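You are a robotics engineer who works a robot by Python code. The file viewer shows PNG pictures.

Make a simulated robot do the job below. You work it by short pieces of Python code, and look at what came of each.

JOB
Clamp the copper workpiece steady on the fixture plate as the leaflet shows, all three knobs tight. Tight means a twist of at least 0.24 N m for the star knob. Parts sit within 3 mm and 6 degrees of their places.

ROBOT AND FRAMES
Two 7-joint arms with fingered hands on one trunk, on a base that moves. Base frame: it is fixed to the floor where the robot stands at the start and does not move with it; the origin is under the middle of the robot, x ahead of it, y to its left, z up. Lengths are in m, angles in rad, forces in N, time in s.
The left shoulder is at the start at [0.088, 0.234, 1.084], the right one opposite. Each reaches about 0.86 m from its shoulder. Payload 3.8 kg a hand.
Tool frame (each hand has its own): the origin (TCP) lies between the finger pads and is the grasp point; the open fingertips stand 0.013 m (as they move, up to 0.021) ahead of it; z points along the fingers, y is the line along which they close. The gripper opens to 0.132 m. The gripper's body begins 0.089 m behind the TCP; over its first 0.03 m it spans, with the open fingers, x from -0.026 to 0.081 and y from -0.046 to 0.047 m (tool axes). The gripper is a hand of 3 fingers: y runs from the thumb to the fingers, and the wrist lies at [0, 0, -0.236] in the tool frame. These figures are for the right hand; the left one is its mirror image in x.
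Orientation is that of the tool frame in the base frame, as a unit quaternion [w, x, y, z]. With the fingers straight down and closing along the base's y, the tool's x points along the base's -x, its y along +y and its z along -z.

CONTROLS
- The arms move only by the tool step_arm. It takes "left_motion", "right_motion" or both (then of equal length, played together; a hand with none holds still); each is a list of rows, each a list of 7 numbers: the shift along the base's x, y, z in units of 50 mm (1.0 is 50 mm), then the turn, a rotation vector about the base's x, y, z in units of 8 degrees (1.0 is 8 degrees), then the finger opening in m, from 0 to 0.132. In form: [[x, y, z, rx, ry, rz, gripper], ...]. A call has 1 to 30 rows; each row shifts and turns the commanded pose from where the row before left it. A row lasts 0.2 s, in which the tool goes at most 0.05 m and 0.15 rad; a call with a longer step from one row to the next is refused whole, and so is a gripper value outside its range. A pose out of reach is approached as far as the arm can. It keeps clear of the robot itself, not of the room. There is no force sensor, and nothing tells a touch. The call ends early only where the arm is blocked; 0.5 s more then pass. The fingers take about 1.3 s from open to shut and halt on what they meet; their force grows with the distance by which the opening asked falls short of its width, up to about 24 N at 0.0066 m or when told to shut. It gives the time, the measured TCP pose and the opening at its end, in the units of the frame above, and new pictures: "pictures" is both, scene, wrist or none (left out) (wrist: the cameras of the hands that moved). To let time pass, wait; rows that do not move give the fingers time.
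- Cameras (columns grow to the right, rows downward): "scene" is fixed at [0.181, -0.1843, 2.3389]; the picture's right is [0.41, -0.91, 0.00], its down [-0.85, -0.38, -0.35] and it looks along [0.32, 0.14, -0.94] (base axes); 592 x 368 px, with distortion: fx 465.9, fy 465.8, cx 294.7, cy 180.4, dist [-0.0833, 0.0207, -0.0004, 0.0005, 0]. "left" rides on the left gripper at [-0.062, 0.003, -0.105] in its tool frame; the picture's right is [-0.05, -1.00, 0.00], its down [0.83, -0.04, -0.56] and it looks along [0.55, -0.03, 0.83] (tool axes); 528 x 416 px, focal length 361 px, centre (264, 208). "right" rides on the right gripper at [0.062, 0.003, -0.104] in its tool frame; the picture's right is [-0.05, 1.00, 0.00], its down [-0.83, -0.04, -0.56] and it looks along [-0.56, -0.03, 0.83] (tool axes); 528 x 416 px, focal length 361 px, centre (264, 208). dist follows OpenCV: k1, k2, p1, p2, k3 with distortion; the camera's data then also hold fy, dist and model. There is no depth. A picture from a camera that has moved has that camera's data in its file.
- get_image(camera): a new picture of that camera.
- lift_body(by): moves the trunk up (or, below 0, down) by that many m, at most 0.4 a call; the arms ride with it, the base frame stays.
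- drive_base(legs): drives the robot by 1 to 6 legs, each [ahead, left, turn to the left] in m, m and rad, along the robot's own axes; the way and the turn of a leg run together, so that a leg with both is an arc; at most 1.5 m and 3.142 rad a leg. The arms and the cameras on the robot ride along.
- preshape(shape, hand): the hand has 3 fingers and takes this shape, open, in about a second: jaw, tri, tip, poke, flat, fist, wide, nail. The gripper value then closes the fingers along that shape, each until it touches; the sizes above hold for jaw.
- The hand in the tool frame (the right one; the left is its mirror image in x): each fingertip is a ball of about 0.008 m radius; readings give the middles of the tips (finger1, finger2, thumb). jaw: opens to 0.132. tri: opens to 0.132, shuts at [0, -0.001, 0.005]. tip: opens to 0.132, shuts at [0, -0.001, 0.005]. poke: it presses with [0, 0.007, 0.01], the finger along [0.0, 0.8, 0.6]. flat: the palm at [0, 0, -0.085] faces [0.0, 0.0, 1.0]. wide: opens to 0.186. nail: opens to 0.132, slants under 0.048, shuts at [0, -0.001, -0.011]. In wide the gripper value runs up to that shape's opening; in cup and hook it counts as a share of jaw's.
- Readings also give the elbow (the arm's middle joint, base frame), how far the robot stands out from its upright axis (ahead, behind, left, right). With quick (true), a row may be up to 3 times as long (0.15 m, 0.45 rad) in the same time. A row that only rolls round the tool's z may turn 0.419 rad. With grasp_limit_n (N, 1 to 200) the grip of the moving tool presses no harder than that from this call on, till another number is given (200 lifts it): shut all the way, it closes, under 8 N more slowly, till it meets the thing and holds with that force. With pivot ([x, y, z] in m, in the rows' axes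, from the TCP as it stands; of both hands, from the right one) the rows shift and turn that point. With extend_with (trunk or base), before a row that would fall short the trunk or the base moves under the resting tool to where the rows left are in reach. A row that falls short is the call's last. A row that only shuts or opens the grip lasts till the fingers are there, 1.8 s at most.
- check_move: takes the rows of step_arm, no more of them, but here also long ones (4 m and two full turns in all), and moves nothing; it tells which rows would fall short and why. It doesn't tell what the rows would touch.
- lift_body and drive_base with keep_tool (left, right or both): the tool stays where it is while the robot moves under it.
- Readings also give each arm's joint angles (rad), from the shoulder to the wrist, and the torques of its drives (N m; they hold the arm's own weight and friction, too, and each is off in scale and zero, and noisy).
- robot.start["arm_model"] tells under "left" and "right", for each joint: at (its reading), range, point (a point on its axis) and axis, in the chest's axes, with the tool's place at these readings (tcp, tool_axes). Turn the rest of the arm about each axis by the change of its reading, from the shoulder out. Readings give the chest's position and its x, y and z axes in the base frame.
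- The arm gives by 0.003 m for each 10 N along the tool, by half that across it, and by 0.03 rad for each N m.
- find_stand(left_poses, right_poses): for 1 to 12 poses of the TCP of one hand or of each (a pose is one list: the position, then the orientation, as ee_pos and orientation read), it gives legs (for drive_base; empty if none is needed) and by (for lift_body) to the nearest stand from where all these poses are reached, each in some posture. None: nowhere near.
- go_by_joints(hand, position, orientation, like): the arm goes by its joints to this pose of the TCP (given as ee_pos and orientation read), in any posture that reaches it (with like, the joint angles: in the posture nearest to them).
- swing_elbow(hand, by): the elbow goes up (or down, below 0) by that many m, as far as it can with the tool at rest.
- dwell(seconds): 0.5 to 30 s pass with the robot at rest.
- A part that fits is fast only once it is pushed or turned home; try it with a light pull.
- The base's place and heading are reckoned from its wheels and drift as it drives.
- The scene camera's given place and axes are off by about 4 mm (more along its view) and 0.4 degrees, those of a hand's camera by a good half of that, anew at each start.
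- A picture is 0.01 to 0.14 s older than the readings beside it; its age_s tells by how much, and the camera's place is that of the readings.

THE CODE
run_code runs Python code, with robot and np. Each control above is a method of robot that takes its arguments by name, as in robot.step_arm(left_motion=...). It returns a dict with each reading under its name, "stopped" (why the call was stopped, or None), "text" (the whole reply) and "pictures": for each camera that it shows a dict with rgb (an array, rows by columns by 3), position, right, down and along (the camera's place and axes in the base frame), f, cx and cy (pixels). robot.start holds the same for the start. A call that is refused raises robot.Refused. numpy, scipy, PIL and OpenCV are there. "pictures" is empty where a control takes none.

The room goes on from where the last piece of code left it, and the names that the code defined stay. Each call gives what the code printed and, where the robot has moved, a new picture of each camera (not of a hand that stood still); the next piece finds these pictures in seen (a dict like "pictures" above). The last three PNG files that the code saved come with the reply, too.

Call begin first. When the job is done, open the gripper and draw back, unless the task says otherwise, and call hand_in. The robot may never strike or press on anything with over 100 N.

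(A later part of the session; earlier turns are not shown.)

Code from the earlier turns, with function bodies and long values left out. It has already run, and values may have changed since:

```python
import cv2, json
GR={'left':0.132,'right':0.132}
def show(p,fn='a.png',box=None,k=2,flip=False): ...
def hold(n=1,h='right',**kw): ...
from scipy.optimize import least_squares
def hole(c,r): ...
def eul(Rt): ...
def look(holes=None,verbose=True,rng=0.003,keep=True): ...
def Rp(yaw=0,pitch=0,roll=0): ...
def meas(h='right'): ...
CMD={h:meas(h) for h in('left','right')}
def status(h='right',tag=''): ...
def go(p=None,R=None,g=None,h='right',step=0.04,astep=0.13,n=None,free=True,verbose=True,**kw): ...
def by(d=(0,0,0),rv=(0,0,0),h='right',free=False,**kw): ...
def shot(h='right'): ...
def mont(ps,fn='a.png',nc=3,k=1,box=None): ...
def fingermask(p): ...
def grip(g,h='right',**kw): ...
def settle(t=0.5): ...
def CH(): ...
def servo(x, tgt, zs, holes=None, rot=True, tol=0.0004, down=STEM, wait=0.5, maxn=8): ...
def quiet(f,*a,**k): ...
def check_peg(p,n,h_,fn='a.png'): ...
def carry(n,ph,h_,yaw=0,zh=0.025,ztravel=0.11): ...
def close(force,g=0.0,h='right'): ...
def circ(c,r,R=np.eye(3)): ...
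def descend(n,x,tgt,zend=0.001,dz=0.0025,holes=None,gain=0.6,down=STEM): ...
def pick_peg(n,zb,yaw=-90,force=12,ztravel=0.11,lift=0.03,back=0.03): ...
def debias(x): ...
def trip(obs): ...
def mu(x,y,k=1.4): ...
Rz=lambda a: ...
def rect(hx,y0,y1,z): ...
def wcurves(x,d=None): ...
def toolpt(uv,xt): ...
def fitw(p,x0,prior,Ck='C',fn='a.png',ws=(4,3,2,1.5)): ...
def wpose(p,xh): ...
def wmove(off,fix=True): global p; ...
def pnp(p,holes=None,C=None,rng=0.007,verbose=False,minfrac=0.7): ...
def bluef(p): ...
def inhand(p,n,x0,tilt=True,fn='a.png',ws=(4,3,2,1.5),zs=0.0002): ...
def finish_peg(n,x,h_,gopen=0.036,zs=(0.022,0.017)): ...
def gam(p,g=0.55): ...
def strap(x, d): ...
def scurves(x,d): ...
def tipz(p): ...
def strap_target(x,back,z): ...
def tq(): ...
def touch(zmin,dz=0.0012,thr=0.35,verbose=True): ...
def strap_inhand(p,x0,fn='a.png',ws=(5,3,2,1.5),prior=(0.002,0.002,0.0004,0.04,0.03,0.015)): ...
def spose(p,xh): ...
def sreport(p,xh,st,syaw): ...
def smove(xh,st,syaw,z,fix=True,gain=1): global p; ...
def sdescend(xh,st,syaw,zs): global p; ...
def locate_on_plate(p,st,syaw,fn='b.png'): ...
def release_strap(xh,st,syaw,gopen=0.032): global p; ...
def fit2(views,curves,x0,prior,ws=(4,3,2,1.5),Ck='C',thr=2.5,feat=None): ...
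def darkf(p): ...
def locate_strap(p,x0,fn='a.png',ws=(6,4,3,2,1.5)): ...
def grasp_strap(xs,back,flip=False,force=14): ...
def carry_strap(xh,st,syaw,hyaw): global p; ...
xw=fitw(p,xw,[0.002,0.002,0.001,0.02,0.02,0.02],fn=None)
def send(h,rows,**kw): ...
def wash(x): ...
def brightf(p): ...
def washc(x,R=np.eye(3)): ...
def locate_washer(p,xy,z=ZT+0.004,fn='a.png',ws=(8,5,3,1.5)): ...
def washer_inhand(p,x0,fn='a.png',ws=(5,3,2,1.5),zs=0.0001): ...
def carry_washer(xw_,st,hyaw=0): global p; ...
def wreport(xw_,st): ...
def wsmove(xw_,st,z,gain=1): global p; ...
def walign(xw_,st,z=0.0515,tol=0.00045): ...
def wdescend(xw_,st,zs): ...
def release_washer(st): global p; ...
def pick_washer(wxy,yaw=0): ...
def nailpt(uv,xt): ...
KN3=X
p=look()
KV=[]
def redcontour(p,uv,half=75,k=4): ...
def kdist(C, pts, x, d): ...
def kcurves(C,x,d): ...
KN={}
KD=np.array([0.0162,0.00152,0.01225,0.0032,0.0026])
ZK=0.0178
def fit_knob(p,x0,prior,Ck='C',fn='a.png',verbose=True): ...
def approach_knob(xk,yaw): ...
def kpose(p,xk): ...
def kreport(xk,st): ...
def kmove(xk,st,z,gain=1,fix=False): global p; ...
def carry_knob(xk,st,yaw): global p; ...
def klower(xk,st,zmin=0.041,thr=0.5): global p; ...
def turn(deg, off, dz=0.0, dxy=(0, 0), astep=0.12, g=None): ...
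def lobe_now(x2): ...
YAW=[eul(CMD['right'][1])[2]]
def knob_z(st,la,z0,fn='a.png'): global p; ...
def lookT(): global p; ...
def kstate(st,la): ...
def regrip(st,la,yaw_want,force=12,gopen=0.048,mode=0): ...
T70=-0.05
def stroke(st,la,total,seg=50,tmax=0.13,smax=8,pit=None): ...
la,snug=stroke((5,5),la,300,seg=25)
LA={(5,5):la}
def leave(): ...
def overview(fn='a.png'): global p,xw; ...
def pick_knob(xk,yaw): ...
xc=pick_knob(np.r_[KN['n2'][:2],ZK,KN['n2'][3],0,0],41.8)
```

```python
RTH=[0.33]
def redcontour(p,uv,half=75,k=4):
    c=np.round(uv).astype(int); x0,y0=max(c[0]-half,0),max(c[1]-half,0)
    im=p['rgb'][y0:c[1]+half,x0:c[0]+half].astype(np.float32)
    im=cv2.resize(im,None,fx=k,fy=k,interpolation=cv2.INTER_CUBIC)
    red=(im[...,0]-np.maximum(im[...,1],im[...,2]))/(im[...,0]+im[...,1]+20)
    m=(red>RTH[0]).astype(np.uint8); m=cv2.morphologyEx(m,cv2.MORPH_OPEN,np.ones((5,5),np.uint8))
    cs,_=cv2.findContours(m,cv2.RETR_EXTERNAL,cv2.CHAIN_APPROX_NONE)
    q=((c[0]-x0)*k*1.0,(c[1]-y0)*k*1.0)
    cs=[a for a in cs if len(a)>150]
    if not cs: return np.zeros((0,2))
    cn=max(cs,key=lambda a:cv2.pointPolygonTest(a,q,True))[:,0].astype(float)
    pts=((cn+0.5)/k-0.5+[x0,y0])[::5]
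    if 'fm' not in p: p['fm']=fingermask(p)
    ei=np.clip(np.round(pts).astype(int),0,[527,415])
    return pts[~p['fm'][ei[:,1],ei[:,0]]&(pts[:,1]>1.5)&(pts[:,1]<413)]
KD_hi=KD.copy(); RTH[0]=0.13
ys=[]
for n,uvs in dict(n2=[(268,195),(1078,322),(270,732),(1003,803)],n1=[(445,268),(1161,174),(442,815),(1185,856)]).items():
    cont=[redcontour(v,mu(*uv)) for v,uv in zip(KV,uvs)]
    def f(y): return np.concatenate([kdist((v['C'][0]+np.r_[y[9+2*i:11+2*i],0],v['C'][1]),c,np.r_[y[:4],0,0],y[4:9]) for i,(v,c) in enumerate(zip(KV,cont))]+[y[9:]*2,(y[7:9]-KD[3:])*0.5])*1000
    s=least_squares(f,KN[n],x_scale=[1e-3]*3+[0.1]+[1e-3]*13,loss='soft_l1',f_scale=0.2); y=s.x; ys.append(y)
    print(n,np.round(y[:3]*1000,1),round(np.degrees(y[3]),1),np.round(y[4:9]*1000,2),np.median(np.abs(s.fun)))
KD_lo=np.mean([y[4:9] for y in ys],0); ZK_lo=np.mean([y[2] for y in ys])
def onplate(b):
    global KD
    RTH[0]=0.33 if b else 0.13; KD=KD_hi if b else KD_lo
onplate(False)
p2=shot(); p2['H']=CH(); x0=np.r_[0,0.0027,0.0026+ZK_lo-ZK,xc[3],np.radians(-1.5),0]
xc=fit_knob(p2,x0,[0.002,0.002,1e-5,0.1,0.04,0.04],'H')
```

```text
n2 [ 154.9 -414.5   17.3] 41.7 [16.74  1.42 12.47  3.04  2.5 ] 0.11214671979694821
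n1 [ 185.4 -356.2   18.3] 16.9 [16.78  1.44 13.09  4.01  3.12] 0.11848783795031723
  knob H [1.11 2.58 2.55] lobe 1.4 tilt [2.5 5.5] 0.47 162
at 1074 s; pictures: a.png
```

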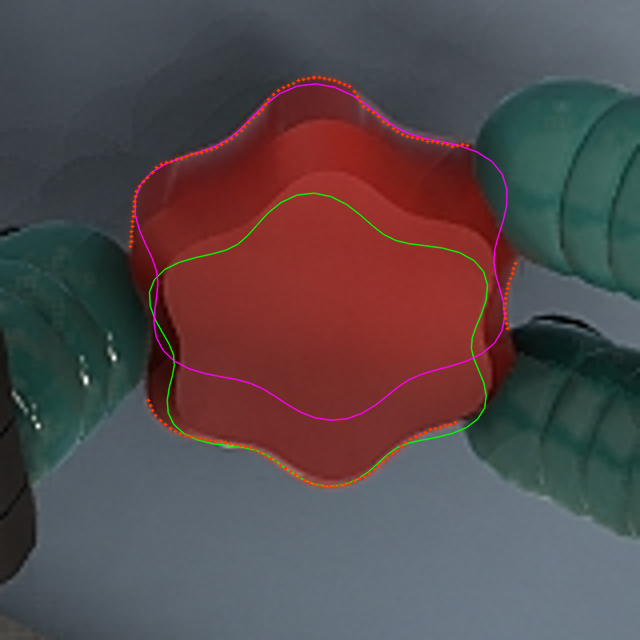

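```python
xc=fit_knob(p2,x0,[0.002,0.002,1e-5,0.1,1e-4,1e-4],'H')
```

```text
knob H [-0.07  3.44  2.55] lobe 0.9 tilt [-1.5  0. ] 0.73 162
at 1074 s; pictures: a.png
```

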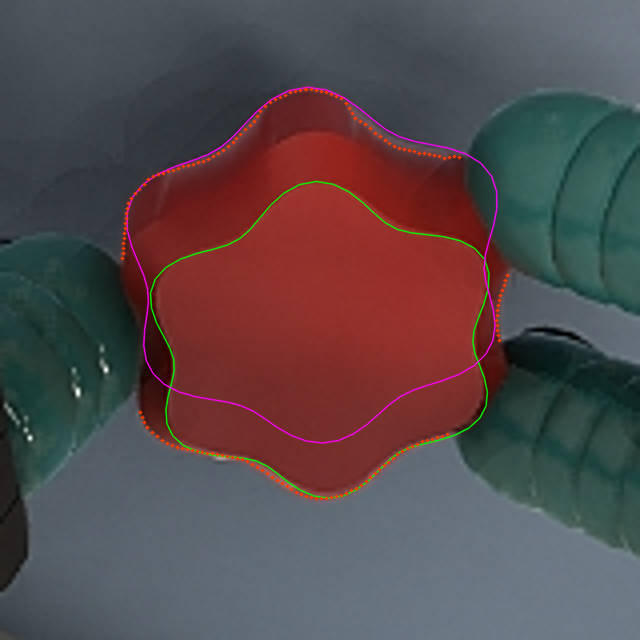

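```python
onplate(True)
def carry_knob(xk,st,yaw):
    global p
    c=CMD['right'][0]; go([c[0],c[1],0.125],step=0.02,verbose=False)
    go([hole(*st)[0],hole(*st)[1]-0.1,0.125],Rp(20,0,1.5),step=0.025,astep=0.1,verbose=False)
    go(hole(*st)+[0,0,0.125],Rp(yaw,0,1.5),step=0.025,astep=0.12,verbose=False); go(hole(*st)+[0,0,0.087],step=0.01); settle()
    YAW[0]=yaw
    p=look(); p['H']=CH(); xk=fit_knob(p,xk,[0.001,0.001,1e-5,0.1,1e-4,1e-4],'H'); kreport(xk,st); return xk
def kalign(xk,st):
    kmove(xk,st,0.056,fix=True)
    for i in range(7):
        e=kmove(xk,st,0.051+0.0016*(i%2),gain=0.7)
        if np.linalg.norm(e[:2])<0.0005: break
xk=carry_knob(xc,(4,2),155)
kalign(xk,(4,2))
print(klower(xk,(4,2)))
```

```text
r at [53.5 16.4 84.7] eul [  1.7   0.2 155. ] dev [ 1.  -1.1 -2.3] [-0.2 -0.1 -0. ] w 28.2 q7 -2.773
  tool(plate) mm [53.12 15.73 84.67] eul [  1.68   0.14 154.86] 14 0.04
  knob H [-0.32  3.15  2.55] lobe 0.4 tilt [-1.5  0. ] 0.48 183
  bore - stud [-0.38 -4.79 61.32] lean [-0.1  0.2] holes 14 tq [ 7.3  -0.65 -0.05] q7 -2.773
  bore - stud [ 0.    0.27 55.93] lean [-0.  -0.3] holes 14 tq [ 6.98 -0.31 -0.02] q7 -2.775
  bore - stud [-0.01  0.31 50.8 ] lean [-0.  -0.3] holes 14 tq [ 7.23 -0.55 -0.05] q7 -2.773
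  bore - stud [-1.06  0.22 50.74] lean [-0.  -0.3] holes 14 tq [ 7.04 -0.23 -0.08] q7 -2.768
  bore - stud [ 0.    0.31 49.54] lean [-0.  -0.3] holes 14 tq [ 7.33 -0.42 -0.01] q7 -2.772
  bore - stud [-0.06  0.37 47.98] lean [-0.  -0.3] holes 14 tq [ 7.36 -0.47 -0.03] q7 -2.772
  bore - stud [-0.11  0.38 46.86] lean [-0.  -0.3] holes 13 tq [ 7.12 -0.22 -0.05] q7 -2.772
  bore - stud [-0.17 -0.21 45.68] lean [-0.  -0.3] holes 12 tq [ 6.96 -0.68 -0.08] q7 -2.77
  bore - stud [-0.26 -0.29 45.37] lean [-0.  -0.2] holes 13 tq [ 5.96 -0.38 -0.08] q7 -2.77
True
at 1092 s; pictures: scene, right, a.png
```

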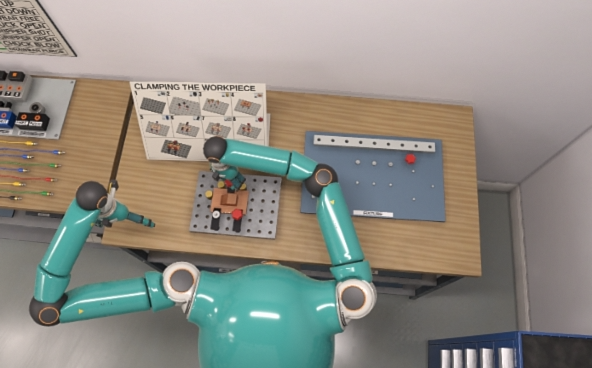

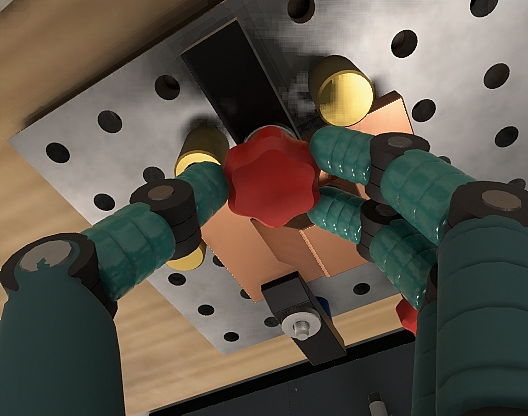

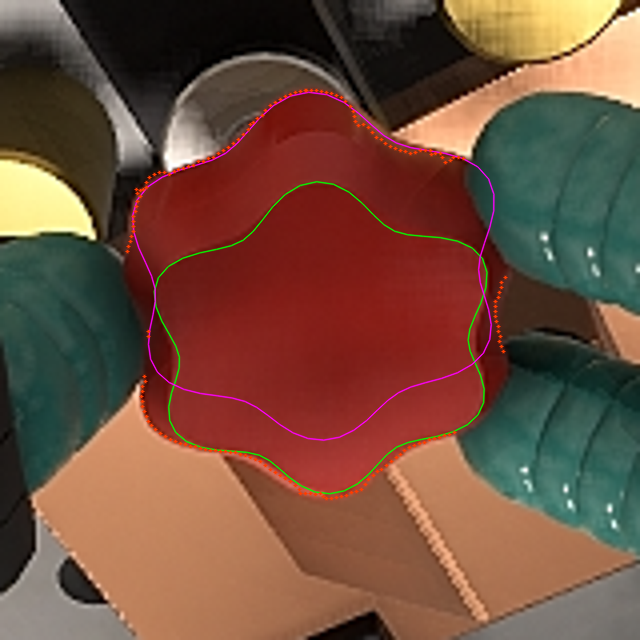

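```python
st=(4,2); KZT=[0.0715]; la=np.degrees(xk[3])+eul(p['T'][1])[2]
la,snug=stroke(st,la,300)
def pull(st,la):
    for d in (0.0015,0.0015,-0.0025):
        by([0,0,d],verbose=False); settle(); lookT(); print('   pull: hand z %.1f cmd %.1f t3 %.2f'%(p['T'][0][2]*1000,CMD['right'][0][2]*1000,tq()[2]))
print('hand z %.1f'%(p['T'][0][2]*1000)); pull(st,la)
```

```text
yaw 154.8 (lag -0.2) q7 -2.77 top 72.0 inhand [-0.5  2.8  3.2] lobe 155.0 slip 0.2 t3 5.96 t7 -0.08 w 28.7 holes 13
  yaw 105.2 (lag 0.2) q7 -1.91 top 71.8 inhand [-0.4  2.6  3.1] lobe 106.1 slip 0.9 t3 6.22 t7 0.02 w 28.8 holes 5
  yaw 55.2 (lag 0.2) q7 -1.04 top 71.1 inhand [-0.5  3.1  2.5] lobe 56.8 slip 1.6 t3 7.59 t7 -0.04 w 28.7 holes 4
  yaw 4.7 (lag -0.3) q7 -0.13 top 70.5 inhand [-0.5  2.3  2.2] lobe 6.6 slip 1.9 t3 7.76 t7 0.02 w 28.7 holes 9
  yaw -45.1 (lag -0.1) q7 0.75 top 70.9 inhand [-0.7  2.6  2.7] lobe -42.5 slip 2.6 t3 7.33 t7 -0.05 w 28.5 holes 7
  yaw -94.9 (lag 0.1) q7 1.60 top 71.1 inhand [-0.7  2.2  3.1] lobe -91.7 slip 3.2 t3 7.30 t7 -0.07 w 29.0 holes 10
  yaw -145.3 (lag -0.3) q7 2.45 top 71.2 inhand [-0.5  2.6  3.4] lobe -141.5 slip 3.8 t3 7.48 t7 -0.03 w 29.2 holes 14
hand z 67.7
   pull: hand z 67.9 cmd 69.6 t3 7.52
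   pull: hand z 68.5 cmd 71.1 t3 8.74
   pull: hand z 68.1 cmd 68.6 t3 7.11
at 1109 s; pictures: scene, right
```

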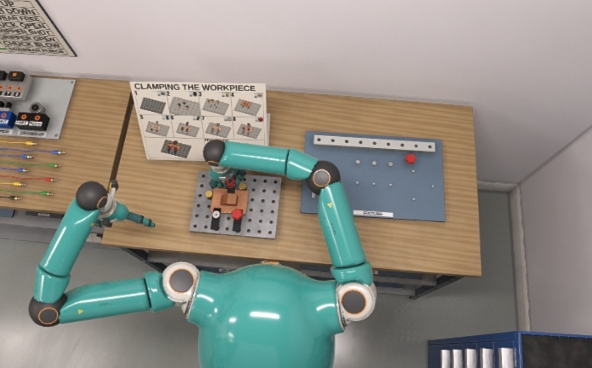

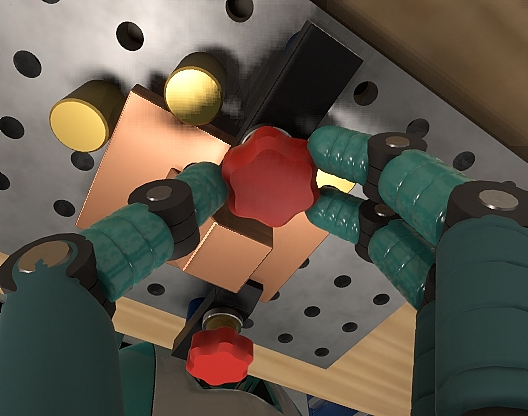

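```python
_regrip=regrip
def regrip(st,la,yaw_want,force=12,mode=0):
    if GR['right']<0.04: grip(0.048); hold(2); by([0,0,0.006],verbose=False); settle()
    lookT(); CMD['right']=(p['T'][0].copy(),CMD['right'][1])
    return _regrip(st,la,yaw_want,force,mode=mode)
def rundown(st,la,yaw_want,n,ymin=-160):
    for i in range(n):
        la=regrip(st,la,yaw_want); tot=min(300,YAW[0]-ymin)
        la,snug=stroke(st,la,tot,seg=75 if KZT[0]>0.0683 else 20,tmax=0.14)
        if snug: break
    return la,snug
la,snug=rundown(st,la,132,3); print(snug,KZT)
```

```text
knob C [52.6  17.45 71.03] lobe -141.3 tilt [-0. -0.] 0.57 286
  yaw 158.5 (lag 0.0) q7 -2.83 top 71.0 inhand [0.7 1.6 4. ] lobe -141.2 slip 0.4 t3 7.07 t7 -0.08 w 24.9 holes 15
  yaw 83.7 (lag 0.2) q7 -1.52 top 70.5 inhand [1.2 1.5 3.8] lobe -214.0 slip 2.3 t3 7.32 t7 -0.01 w 24.7 holes 4
  yaw 8.4 (lag -0.0) q7 -0.19 top 69.6 inhand [1.4 2.  3.1] lobe -289.6 slip 2.0 t3 7.22 t7 -0.05 w 24.4 holes 8
  yaw -66.3 (lag 0.3) q7 1.12 top 69.9 inhand [1.1 1.7 3.7] lobe -363.3 slip 3.0 t3 7.05 t7 -0.02 w 24.4 holes 9
  yaw -141.7 (lag -0.2) q7 2.39 top 70.1 inhand [0.7 1.2 3.7] lobe -437.8 slip 4.0 t3 6.69 t7 -0.01 w 24.6 holes 12
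  knob C [52.43 17.45 69.86] lobe -437.4 tilt [-0.  0.] 0.52 255
  yaw 102.2 (lag 0.0) q7 -1.86 top 70.0 inhand [1.3 2.  3.3] lobe -437.2 slip 0.5 t3 8.03 t7 -0.08 w 27.2 holes 4
  yaw 26.8 (lag -0.4) q7 -0.51 top 69.3 inhand [1.7 1.4 2.7] lobe -511.4 slip 1.7 t3 9.11 t7 -0.03 w 26.7 holes 5
  yaw -48.0 (lag -0.2) q7 0.81 top 68.9 inhand [2.2 2.1 2.5] lobe -586.6 slip 1.4 t3 8.59 t7 -0.01 w 26.1 holes 7
  yaw -123.1 (lag -0.3) q7 2.09 top 69.5 inhand [1.7 2.5 3.3] lobe -661.7 slip 1.4 t3 8.26 t7 0.02 w 26.2 holes 9
  yaw -160.3 (lag -0.3) q7 2.70 top 69.5 inhand [1.5 2.7 3.6] lobe -698.9 slip 1.5 t3 9.08 t7 -0.01 w 26.2 holes 13
  knob C [52.57 17.41 69.03] lobe -699.2 tilt [-0. -0.] 0.72 283
  yaw 141.3 (lag -0.1) q7 -2.53 top 69.2 inhand [0.4 1.8 3.6] lobe -699.5 slip -0.8 t3 7.45 t7 -0.02 w 26.6 holes 10
  yaw 65.9 (lag -0.6) q7 -1.21 top 68.2 inhand [0.8 1.3 2.9] lobe -773.7 slip 0.4 t3 7.81 t7 -0.03 w 26.6 holes 4
  yaw -8.7 (lag -0.1) q7 0.11 top 67.5 inhand [1.2 1.7 1.8] lobe -845.7 slip 2.9 t3 7.37 t7 -0.08 w 26.3 holes 7
  yaw -83.7 (lag -0.1) q7 1.43 top 68.3 inhand [0.9 2.1 3. ] lobe -920.9 slip 2.7 t3 7.19 t7 -0.05 w 26.8 holes 9
  yaw -159.1 (lag -0.6) q7 2.69 top 69.1 inhand [0.5 1.9 4.1] lobe -994.9 slip 4.3 t3 7.01 t7 -0.01 w 25.9 holes 15
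False [np.float64(0.06798368558616055)]
at 1193 s; pictures: scene, right
```

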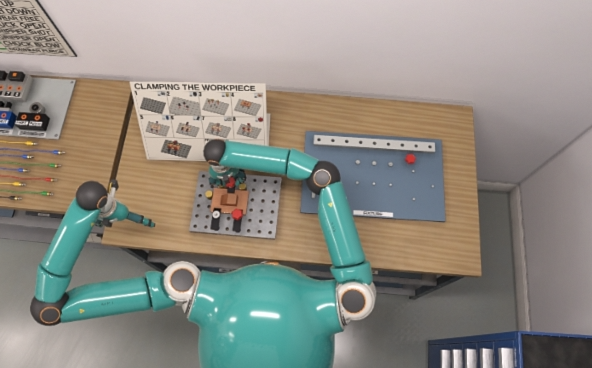

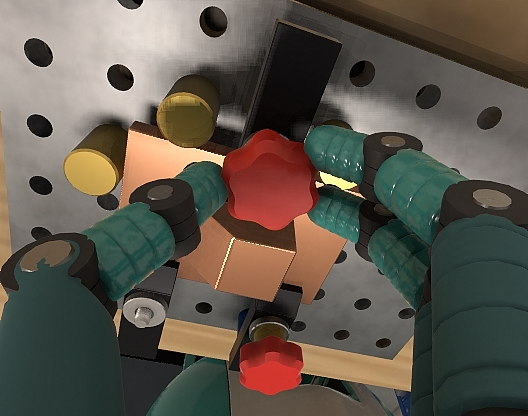

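```python
la,snug=rundown(st,la,132,2); print(snug,KZT)
```

```text
knob C [52.54 17.41 68.17] lobe -995.6 tilt [-0.  0.] 0.8 260
  yaw 145.1 (lag -0.3) q7 -2.59 top 68.2 inhand [0.1 1.5 3.8] lobe -995.7 slip -0.8 t3 7.74 t7 -0.04 w 27.4 holes 10
  yaw 125.1 (lag -0.2) q7 -2.25 top 68.1 inhand [0.1 1.5 3.5] lobe -1014.6 slip 0.2 t3 9.16 t7 -0.01 w 27.5 holes 7
  yaw 104.9 (lag -0.4) q7 -1.90 top 67.9 inhand [0.3 1.2 3.4] lobe -1034.2 slip 0.8 t3 8.31 t7 -0.01 w 27.7 holes 5
  yaw 85.2 (lag -0.2) q7 -1.55 top 67.5 inhand [0.8 1.1 3.1] lobe -1053.7 slip 1.1 t3 8.04 t7 0.01 w 27.7 holes 4
  yaw 65.0 (lag -0.4) q7 -1.19 top 67.0 inhand [1.1 1.2 2.7] lobe -1074.7 slip 0.3 t3 7.70 t7 0.01 w 27.7 holes 4
  yaw 44.9 (lag -0.4) q7 -0.84 top 67.1 inhand [0.9 1.4 2.5] lobe -1094.4 slip 0.7 t3 8.14 t7 0.00 w 27.1 holes 6
  yaw 25.0 (lag -0.4) q7 -0.48 top 67.0 inhand [1.  1.6 2.3] lobe -1114.1 slip 0.9 t3 8.39 t7 -0.06 w 26.8 holes 5
  yaw 5.0 (lag -0.4) q7 -0.12 top 66.6 inhand [1.1 1.6 1.8] lobe -1133.9 slip 1.1 t3 9.28 t7 -0.01 w 26.7 holes 8
  yaw -15.0 (lag -0.4) q7 0.23 top 66.5 inhand [1.2 1.6 1.8] lobe -1152.4 slip 2.6 t3 9.50 t7 -0.07 w 26.7 holes 7
  yaw -34.8 (lag -0.2) q7 0.58 top 66.9 inhand [0.9 1.5 2.3] lobe -1172.5 slip 2.3 t3 8.45 t7 -0.03 w 26.7 holes 6
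  yaw -55.0 (lag -0.3) q7 0.93 top 67.1 inhand [0.6 1.5 2.8] lobe -1192.2 slip 2.8 t3 7.74 t7 0.03 w 27.4 holes 7
  yaw -75.1 (lag -0.5) q7 1.28 top 67.4 inhand [0.3 1.8 3.1] lobe -1211.9 slip 3.2 t3 7.61 t7 0.07 w 27.6 holes 8
  yaw -95.2 (lag -0.6) q7 1.63 top 67.2 inhand [0.3 1.7 3.1] lobe -1231.7 slip 3.6 t3 7.88 t7 0.06 w 27.7 holes 10
  yaw -115.3 (lag -0.7) q7 1.97 top 67.5 inhand [-0.3  1.4  3. ] lobe -1250.9 slip 4.4 t3 7.62 t7 0.03 w 27.6 holes 11
  yaw -135.0 (lag -0.4) q7 2.29 top 67.5 inhand [-0.2  1.4  3.2] lobe -1268.7 slip 6.2 t3 8.17 t7 0.12 w 27.6 holes 11
True [np.float64(0.06719981380008076)]
at 1230 s; pictures: scene, right
```

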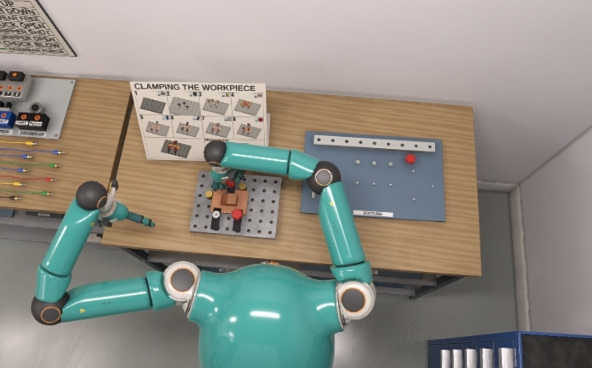

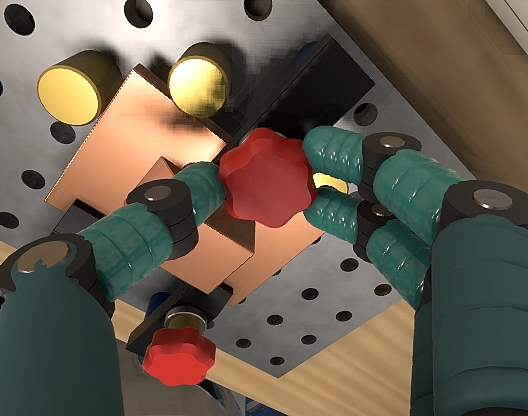

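```python
LA[(4,2)]=la; leave(); settle(); CMD['right']=meas()
go([0.1,-0.3,0.125],Rp(20),verbose=False); go([0.17,-0.55,0.10],Rp(38),verbose=False)
onplate(False)
p0,xk0=approach_knob(np.r_[KN3[:2],ZK_lo,np.radians(38),0,0],38)
```

```text
knob C [ 205.27 -572.33   17.76] lobe 40.3 tilt [-0.  0.] 0.34 181
  knob C [ 206.08 -571.43   17.76] lobe 40.6 tilt [-0.  0.] 0.25 218
  knob C [ 205.62 -572.58   17.75] lobe 40.4 tilt [-0. -0.] 0.26 237
 r at [ 207.5 -572.4   15.9] eul [ 1.4 -0.1 40.3] dev [ 1.4  1.1 -0.1] [-0.  -0.1 -0. ] w 49.4 q7 -1.993
  knob C [ 206.71 -571.08   17.76] lobe 40.4 tilt [-0. -0.] 0.46 243
  in hand [0.6 1.3 1.5] yaw 40.27655289843153
at 1249 s; pictures: scene, right, a.png
```

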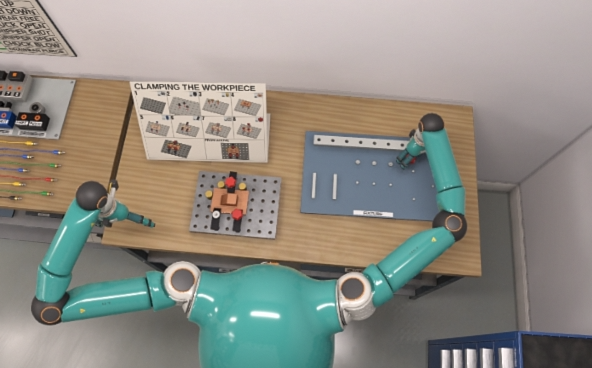

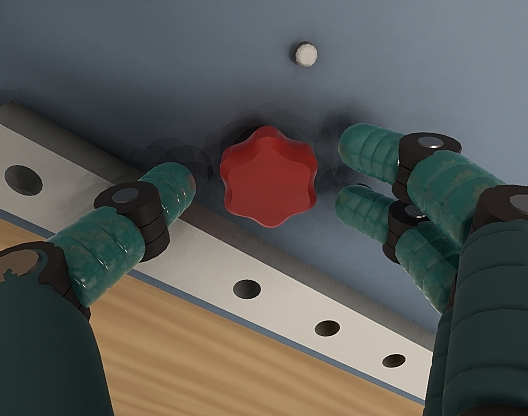

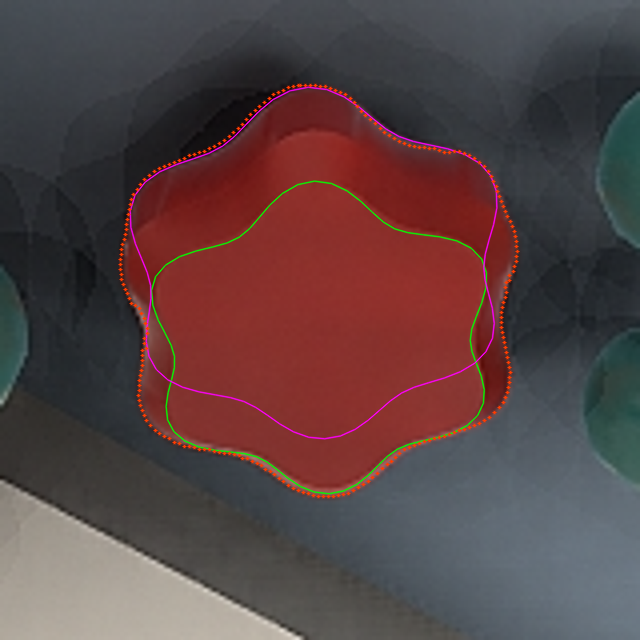

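```python
p0['H']=CH(); xk0[2]=0.0026
xa=fit_knob(p0,xk0,[0.002,0.002,1e-5,0.1,1e-4,1e-4],'H',fn=None)
close(12); by([0,0,0.025],step=0.006); settle(); p2=shot(); p2['H']=CH(); xc=fit_knob(p2,xa,[0.002,0.002,1e-5,0.1,1e-4,1e-4],'H',fn=None)
mont([p0['ov'],p2['ov']],'b.png',nc=2,k=1)
```

```text
knob H [-0.14  1.41  2.6 ] lobe 0.1 tilt [-1.5  0. ] 0.29 243
  closed w 0.0269 [[11.7, 22.6, 4.7], [-11.9, 21.6, 5.0], [-0.2, -20.8, 4.5]]
 r at [ 206.8 -574.5   41.2] eul [ 1.4 -0.1 40.3] dev [ 0.6 -0.9  0.2] [-0.  -0.1 -0. ] w 26.8 q7 -2.002
  knob H [0.33 2.41 2.59] lobe 1.0 tilt [-1.5  0. ] 0.56 167
at 1254 s; pictures: scene, right, b.png
```

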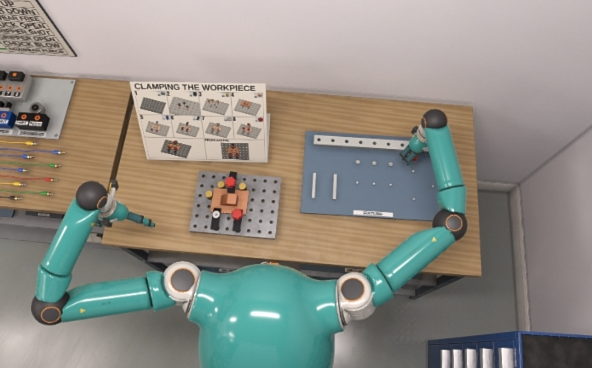

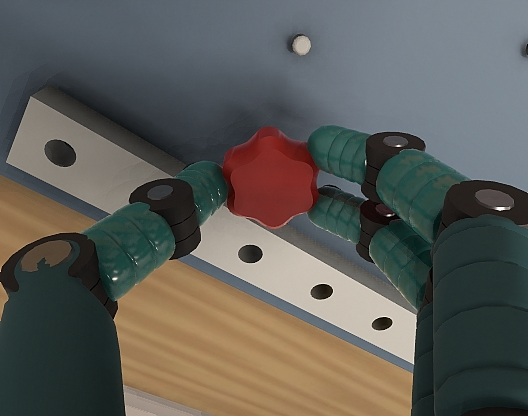

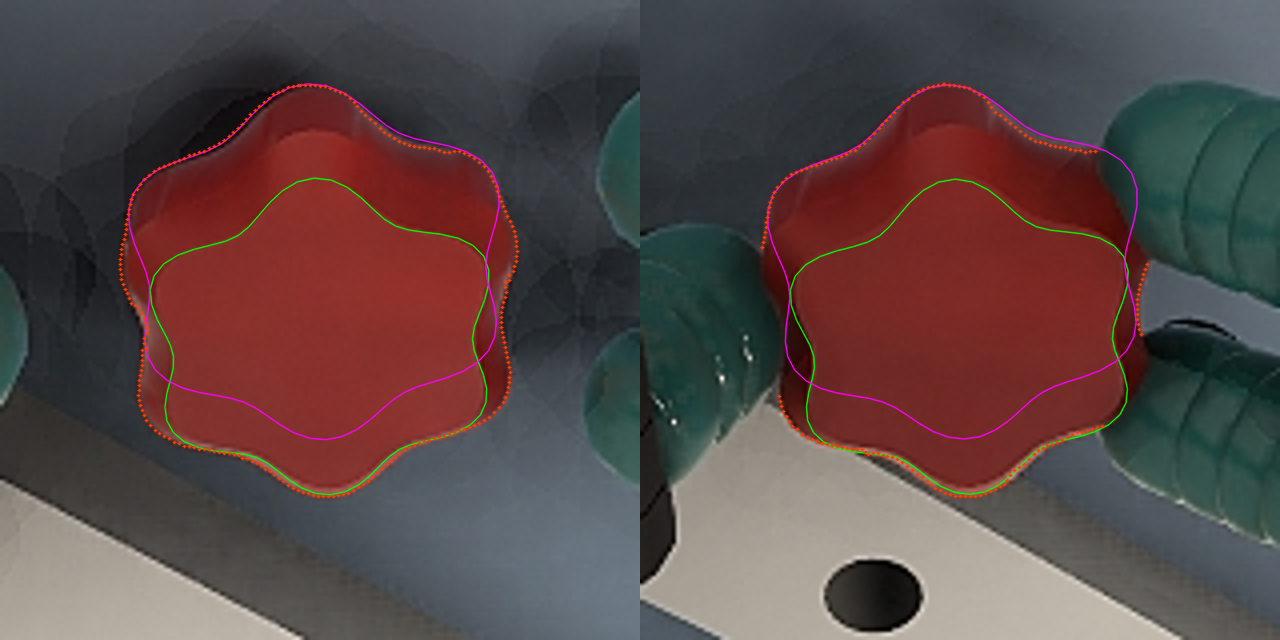

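```python
onplate(True); by([-0.03,0.03,0.03],step=0.015,verbose=False)
st=(3,5); xk=carry_knob(xc,st,165)
kalign(xk,st)
print(klower(xk,st))
```

```text
r at [-52.7  53.3  87.5] eul [  1.7   0.1 164.9] dev [-0.2  0.8  0.5] [-0.2 -0.  -0.1] w 27.1 q7 -2.646
  tool(plate) mm [-52.08  52.12  87.46] eul [  1.63   0.05 165.  ] 6 0.04
  knob H [0.56 2.2  2.59] lobe 1.6 tilt [-1.5  0. ] 0.43 187
  bore - stud [-0.66 -2.35 64.12] lean [-0.   0.1] holes 6 tq [ 7.49 -0.85 -0.04] q7 -2.646
  bore - stud [ 0.23 -0.24 55.43] lean [0.  0.1] holes 6 tq [ 7.5  -0.75 -0.09] q7 -2.648
  bore - stud [-0.72 -0.38 50.32] lean [-0.   0.1] holes 6 tq [ 7.47 -0.56 -0.06] q7 -2.642
  bore - stud [-0.64 -0.26 53.26] lean [-0.   0.1] holes 6 tq [ 7.66 -0.43 -0.03] q7 -2.644
  bore - stud [ 0.5  -0.27 50.58] lean [-0.   0.1] holes 6 tq [ 7.63 -0.47 -0.08] q7 -2.646
  bore - stud [ 0.45 -0.2  52.37] lean [-0.   0.1] holes 6 tq [ 7.6  -0.46 -0.07] q7 -2.648
  bore - stud [ 0.46 -0.25 51.21] lean [0.  0.1] holes 6 tq [ 7.81 -0.56 -0.03] q7 -2.646
  bore - stud [-0.72  0.67 50.14] lean [-0.   0.1] holes 6 tq [ 7.56 -0.5  -0.03] q7 -2.644
  bore - stud [-0.55 -0.31 48.96] lean [-0.   0.1] holes 6 tq [ 7.7  -0.63 -0.07] q7 -2.642
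  bore - stud [-0.17  0.75 48.13] lean [ 0.1 -0.4] holes 6 tq [ 7.54 -0.8  -0.06] q7 -2.642
  bore - stud [ 0.64  0.4  47.02] lean [ 0.  -0.3] holes 6 tq [ 7.89 -0.99 -0.08] q7 -2.644
  bore - stud [-0.05  0.06 45.68] lean [ 0.1 -0.4] holes 6 tq [ 8.18 -0.52 -0.05] q7 -2.639
  bore - stud [ 0.13  0.07 45.35] lean [ 0.1 -0.4] holes 6 tq [ 6.67 -1.31 -0.05] q7 -2.642
True
at 1280 s; pictures: scene, right, a.png
```

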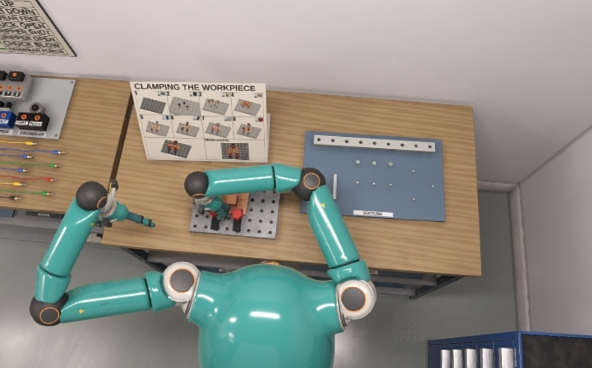

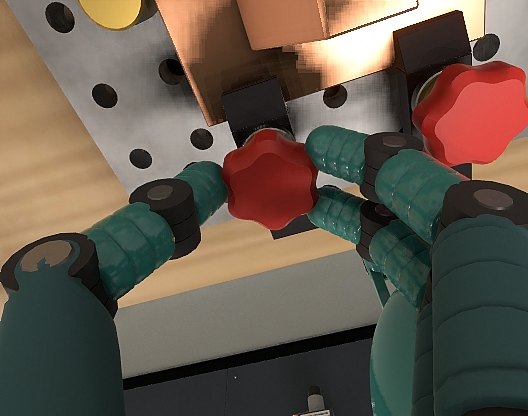

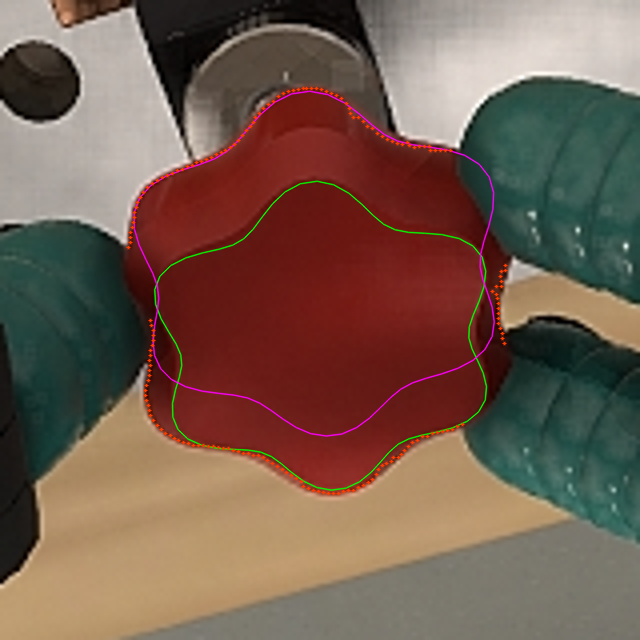

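```python
KZT=[0.0715]; la=np.degrees(xk[3])+eul(p['T'][1])[2]
la,snug=stroke(st,la,300)
print('hand z %.1f'%(p['T'][0][2]*1000)); pull(st,la)
```

```text
yaw 165.0 (lag -0.1) q7 -2.64 top 71.5 inhand [0.8 2.1 2.8] lobe 168.0 slip 3.0 t3 6.67 t7 -0.05 w 26.8 holes 6
  yaw 114.8 (lag -0.2) q7 -1.78 top 71.1 inhand [0.8 1.7 2.6] lobe 119.2 slip 4.4 t3 6.36 t7 0.00 w 27.0 holes 7
  yaw 65.2 (lag 0.2) q7 -0.92 top 70.6 inhand [0.6 1.7 2.3] lobe 70.2 slip 5.0 t3 7.65 t7 0.00 w 26.7 holes 5
  yaw 15.0 (lag 0.0) q7 -0.04 top 70.9 inhand [0.6 1.5 2.7] lobe 20.2 slip 5.1 t3 7.06 t7 -0.05 w 26.7 holes 8
  yaw -35.2 (lag -0.2) q7 0.83 top 71.5 inhand [0.6 1.6 3.4] lobe -29.3 slip 5.9 t3 7.81 t7 -0.05 w 26.7 holes 12
  yaw -84.9 (lag 0.0) q7 1.64 top 71.5 inhand [0.6 1.6 3.6] lobe -78.5 slip 6.5 t3 7.55 t7 -0.02 w 26.4 holes 12
  yaw -135.3 (lag -0.3) q7 2.43 top 70.8 inhand [0.8 2.2 2.9] lobe -128.5 slip 6.7 t3 7.15 t7 -0.02 w 26.2 holes 3
hand z 67.8
   pull: hand z 68.0 cmd 68.7 t3 7.92
   pull: hand z 68.5 cmd 70.2 t3 8.38
   pull: hand z 68.0 cmd 67.7 t3 5.93
at 1297 s; pictures: scene, right
```

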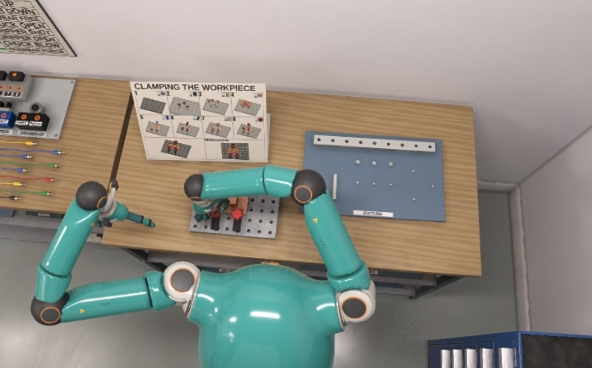

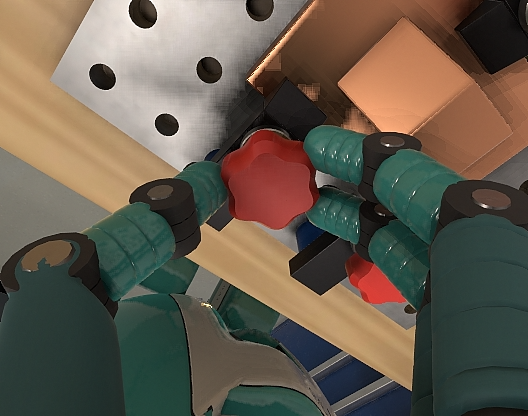

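```python
la,snug=rundown(st,la,146,5,ymin=-145); print(snug,KZT)
```

```text
knob C [-52.52  52.48  70.68] lobe -128.2 tilt [-0.  0.] 0.24 248
  yaw 171.3 (lag -0.3) q7 -2.75 top 70.5 inhand [1.  1.6 4. ] lobe -128.4 slip 0.2 t3 7.92 t7 -0.05 w 26.7 holes 5
  yaw 96.6 (lag -0.0) q7 -1.46 top 70.0 inhand [1.3 1.6 3. ] lobe -200.7 slip 2.7 t3 9.34 t7 0.00 w 26.6 holes 5
  yaw 21.5 (lag -0.1) q7 -0.14 top 70.1 inhand [1.1 1.4 3.2] lobe -275.1 slip 3.4 t3 8.91 t7 -0.06 w 25.8 holes 9
  yaw -53.4 (lag 0.0) q7 1.14 top 70.6 inhand [1.1 1.6 3.8] lobe -349.2 slip 4.1 t3 8.90 t7 -0.09 w 26.0 holes 13
  yaw -128.4 (lag -0.0) q7 2.35 top 69.5 inhand [1.3 1.7 3. ] lobe -424.1 slip 4.3 t3 7.39 t7 -0.04 w 26.7 holes 4
  knob C [-52.53  52.47  69.6 ] lobe -424.1 tilt [-0.  0.] 0.28 247
  yaw 175.9 (lag -0.2) q7 -2.82 top 69.4 inhand [-0.1  0.9  3. ] lobe -423.9 slip 0.2 t3 8.17 t7 -0.04 w 27.6 holes 5
  yaw 100.9 (lag -0.2) q7 -1.52 top 69.1 inhand [0.2 0.5 2.8] lobe -497.1 slip 2.0 t3 7.83 t7 -0.01 w 27.1 holes 5
  yaw 25.8 (lag -0.3) q7 -0.21 top 69.2 inhand [0.1 0.5 3.3] lobe -571.2 slip 3.0 t3 8.86 t7 -0.02 w 27.2 holes 8
  yaw -48.9 (lag -0.0) q7 1.07 top 69.3 inhand [0.  1.4 3.3] lobe -644.5 slip 4.4 t3 8.08 t7 -0.01 w 25.5 holes 13
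  yaw -124.1 (lag -0.2) q7 2.30 top 68.6 inhand [-0.3  1.7  2.6] lobe -718.4 slip 5.7 t3 6.71 t7 0.01 w 25.3 holes 4
  knob C [-52.52  52.52  68.57] lobe -718.7 tilt [-0.  0.] 0.4 245
  yaw 121.6 (lag -0.1) q7 -1.89 top 68.3 inhand [0.3 1.4 2.3] lobe -718.5 slip -0.2 t3 7.39 t7 -0.02 w 25.6 holes 5
  yaw 46.5 (lag -0.3) q7 -0.57 top 68.1 inhand [0.7 1.6 2.7] lobe -792.5 slip 1.0 t3 7.01 t7 -0.01 w 26.0 holes 7
  yaw -28.3 (lag -0.0) q7 0.73 top 68.1 inhand [0.5 1.6 3.1] lobe -866.5 slip 1.7 t3 7.32 t7 -0.07 w 26.6 holes 10
  yaw -103.4 (lag -0.2) q7 1.98 top 68.5 inhand [0.1 1.7 3.7] lobe -941.8 slip 1.6 t3 6.67 t7 -0.05 w 26.6 holes 6
  yaw -145.1 (lag -0.2) q7 2.64 top 67.7 inhand [0.3 1.5 2.7] lobe -982.3 slip 2.8 t3 6.19 t7 0.00 w 26.6 holes 4
  knob C [-52.49  52.51  67.5 ] lobe -982.0 tilt [ 0. -0.] 0.35 250
  yaw 157.4 (lag -0.6) q7 -2.51 top 67.7 inhand [-0.4  1.6  3.4] lobe -982.0 slip 0.5 t3 7.28 t7 -0.06 w 27.0 holes 5
  yaw 137.8 (lag -0.2) q7 -2.17 top 67.3 inhand [-0.   1.4  3.1] lobe -1000.8 slip 1.4 t3 7.92 t7 0.00 w 27.0 holes 5
  yaw 117.7 (lag -0.4) q7 -1.82 top 67.2 inhand [-0.1  1.7  3.2] lobe -1020.4 slip 2.0 t3 7.46 t7 -0.03 w 27.0 holes 7
  yaw 97.6 (lag -0.4) q7 -1.48 top 67.2 inhand [-0.2  1.9  3.4] lobe -1039.6 slip 2.8 t3 7.51 t7 -0.04 w 26.8 holes 5
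  yaw 77.6 (lag -0.4) q7 -1.12 top 67.1 inhand [-0.2  1.7  2.8] lobe -1059.8 slip 2.5 t3 8.74 t7 -0.03 w 26.1 holes 3
  yaw 57.7 (lag -0.3) q7 -0.76 top 66.9 inhand [0.3 1.4 2.5] lobe -1079.5 slip 2.8 t3 8.86 t7 0.02 w 25.8 holes 5
  yaw 37.8 (lag -0.3) q7 -0.42 top 67.2 inhand [-0.3  1.5  2.9] lobe -1098.9 slip 3.3 t3 8.85 t7 -0.05 w 25.9 holes 6
  yaw 17.7 (lag -0.4) q7 -0.06 top 67.2 inhand [-0.   1.5  3. ] lobe -1119.1 slip 3.2 t3 9.09 t7 -0.09 w 25.8 holes 9
  yaw -2.2 (lag -0.3) q7 0.28 top 67.0 inhand [-0.1  1.6  2.8] lobe -1138.7 slip 3.6 t3 8.64 t7 -0.05 w 25.6 holes 9
  yaw -22.3 (lag -0.3) q7 0.63 top 66.9 inhand [-0.1  1.7  2.7] lobe -1158.5 slip 3.8 t3 8.33 t7 -0.07 w 25.6 holes 9
  yaw -42.3 (lag -0.3) q7 0.98 top 67.4 inhand [-0.5  1.7  3.3] lobe -1177.7 slip 4.6 t3 8.39 t7 -0.04 w 25.6 holes 13
  yaw -62.3 (lag -0.3) q7 1.32 top 67.8 inhand [-0.6  1.7  3.7] lobe -1197.6 slip 4.7 t3 8.19 t7 -0.04 w 25.6 holes 12
  yaw -82.3 (lag -0.4) q7 1.65 top 67.5 inhand [-0.5  1.2  3.5] lobe -1216.7 slip 5.7 t3 8.04 t7 0.02 w 26.0 holes 11
  yaw -102.4 (lag -0.5) q7 1.98 top 67.3 inhand [-0.7  1.4  3.1] lobe -1236.7 slip 5.7 t3 8.11 t7 0.08 w 26.0 holes 5
  yaw -122.2 (lag -0.3) q7 2.31 top 66.8 inhand [-0.5  1.1  2.7] lobe -1255.0 slip 7.3 t3 6.64 t7 0.11 w 26.2 holes 5
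True [np.float64(0.0665279313089247)]
at 1421 s; pictures: scene, right
```

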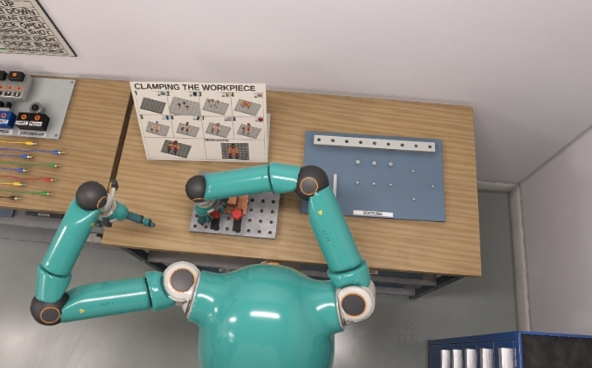

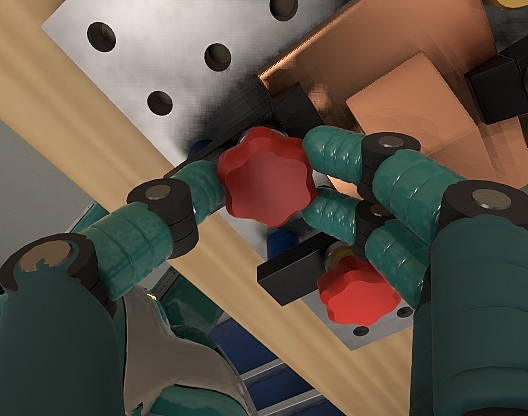

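```python
print(LA, la, st, YAW, KZT, T70)
status()
```

```text
{(5, 5): np.float64(-1184.9369584018423), (4, 2): np.float64(-1268.7445449316024)} -1254.9668240376423 (3, 5) [np.float64(-122.33702892775386)] [np.float64(0.0665279313089247)] -0.05
 r at [-53.2  51.7  64.1] eul [   1.6   -0.1 -122.2] dev [-1.1 -0.4  1.1] [ 0.1  0.  -0.3] w 26.2 q7 2.306
at 1421 s; pictures: none, as the robot has not moved
```

```python
LA[(3,5)]=la
leave(); settle(); CMD['right']=meas(); status()
st=(4,2); la=LA[st]
h=hole(*st)
go([h[0],h[1],0.12],Rp(0,0,1.5),g=0.048); settle()
lookT(); show(p,'a.png',k=1.5)
print(np.round(tq(),2))
```

```text
 r at [-53.8  53.5 124.5] eul [ 1.6 -0.2 -0.1] dev [0. 0. 0.] [0. 0. 0.] w 48.4 q7 0.216
 r at [ 50.1  14.2 121.8] eul [ 1.6 -0.2 -0.1] dev [-2.4 -3.3  1.8] [ 0.1 -0.2 -0.1] w 48.4 q7 -0.068
[15.51  8.    6.9  -0.69  0.1  -0.03 -0.01]
at 1431 s; pictures: scene, right, a.png
```

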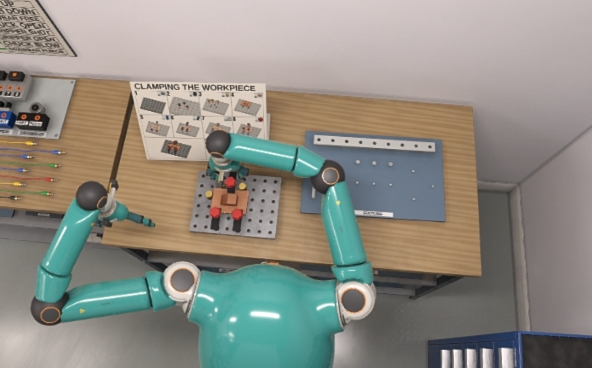

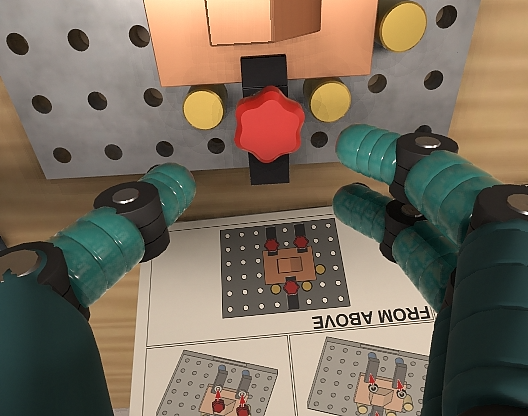

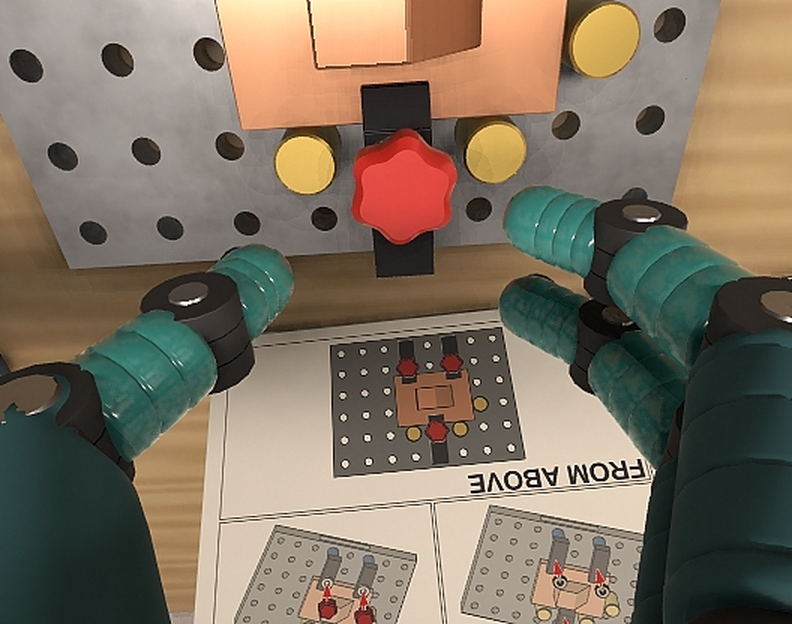

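```python
KZT=[0.0670]; YAW[0]=0
lookT(); d=np.r_[h[:2],0.074]-p['T'][0]; by(d,step=0.012,verbose=False); settle()
def tavg(n=6):
    v=[]
    for i in range(n):
        hold(1); v.append(tq()[6])
    v=np.array(v); return v.mean(), v.std()
print('zero',tavg(8))
la=regrip(st,la,20,force=22)
kstate(st,la); print('gripped',tavg(8)); show(p,'a.png',k=1.5)
```

```text
zero (np.float64(-0.05375), np.float64(0.02595067436503337))
  knob C [52.6  17.54 66.45] lobe -1267.5 tilt [0. 0.] 0.52 249
  yaw -8.9 (lag -0.0) q7 0.11 top 66.0 inhand [1.  0.5 2.9] lobe -1267.2 slip 1.8 t3 7.70 t7 -0.07 w 27.5 holes 7
gripped (np.float64(-0.08249999999999999), np.float64(0.021065374432940896))
at 1444 s; pictures: scene, right, a.png
```

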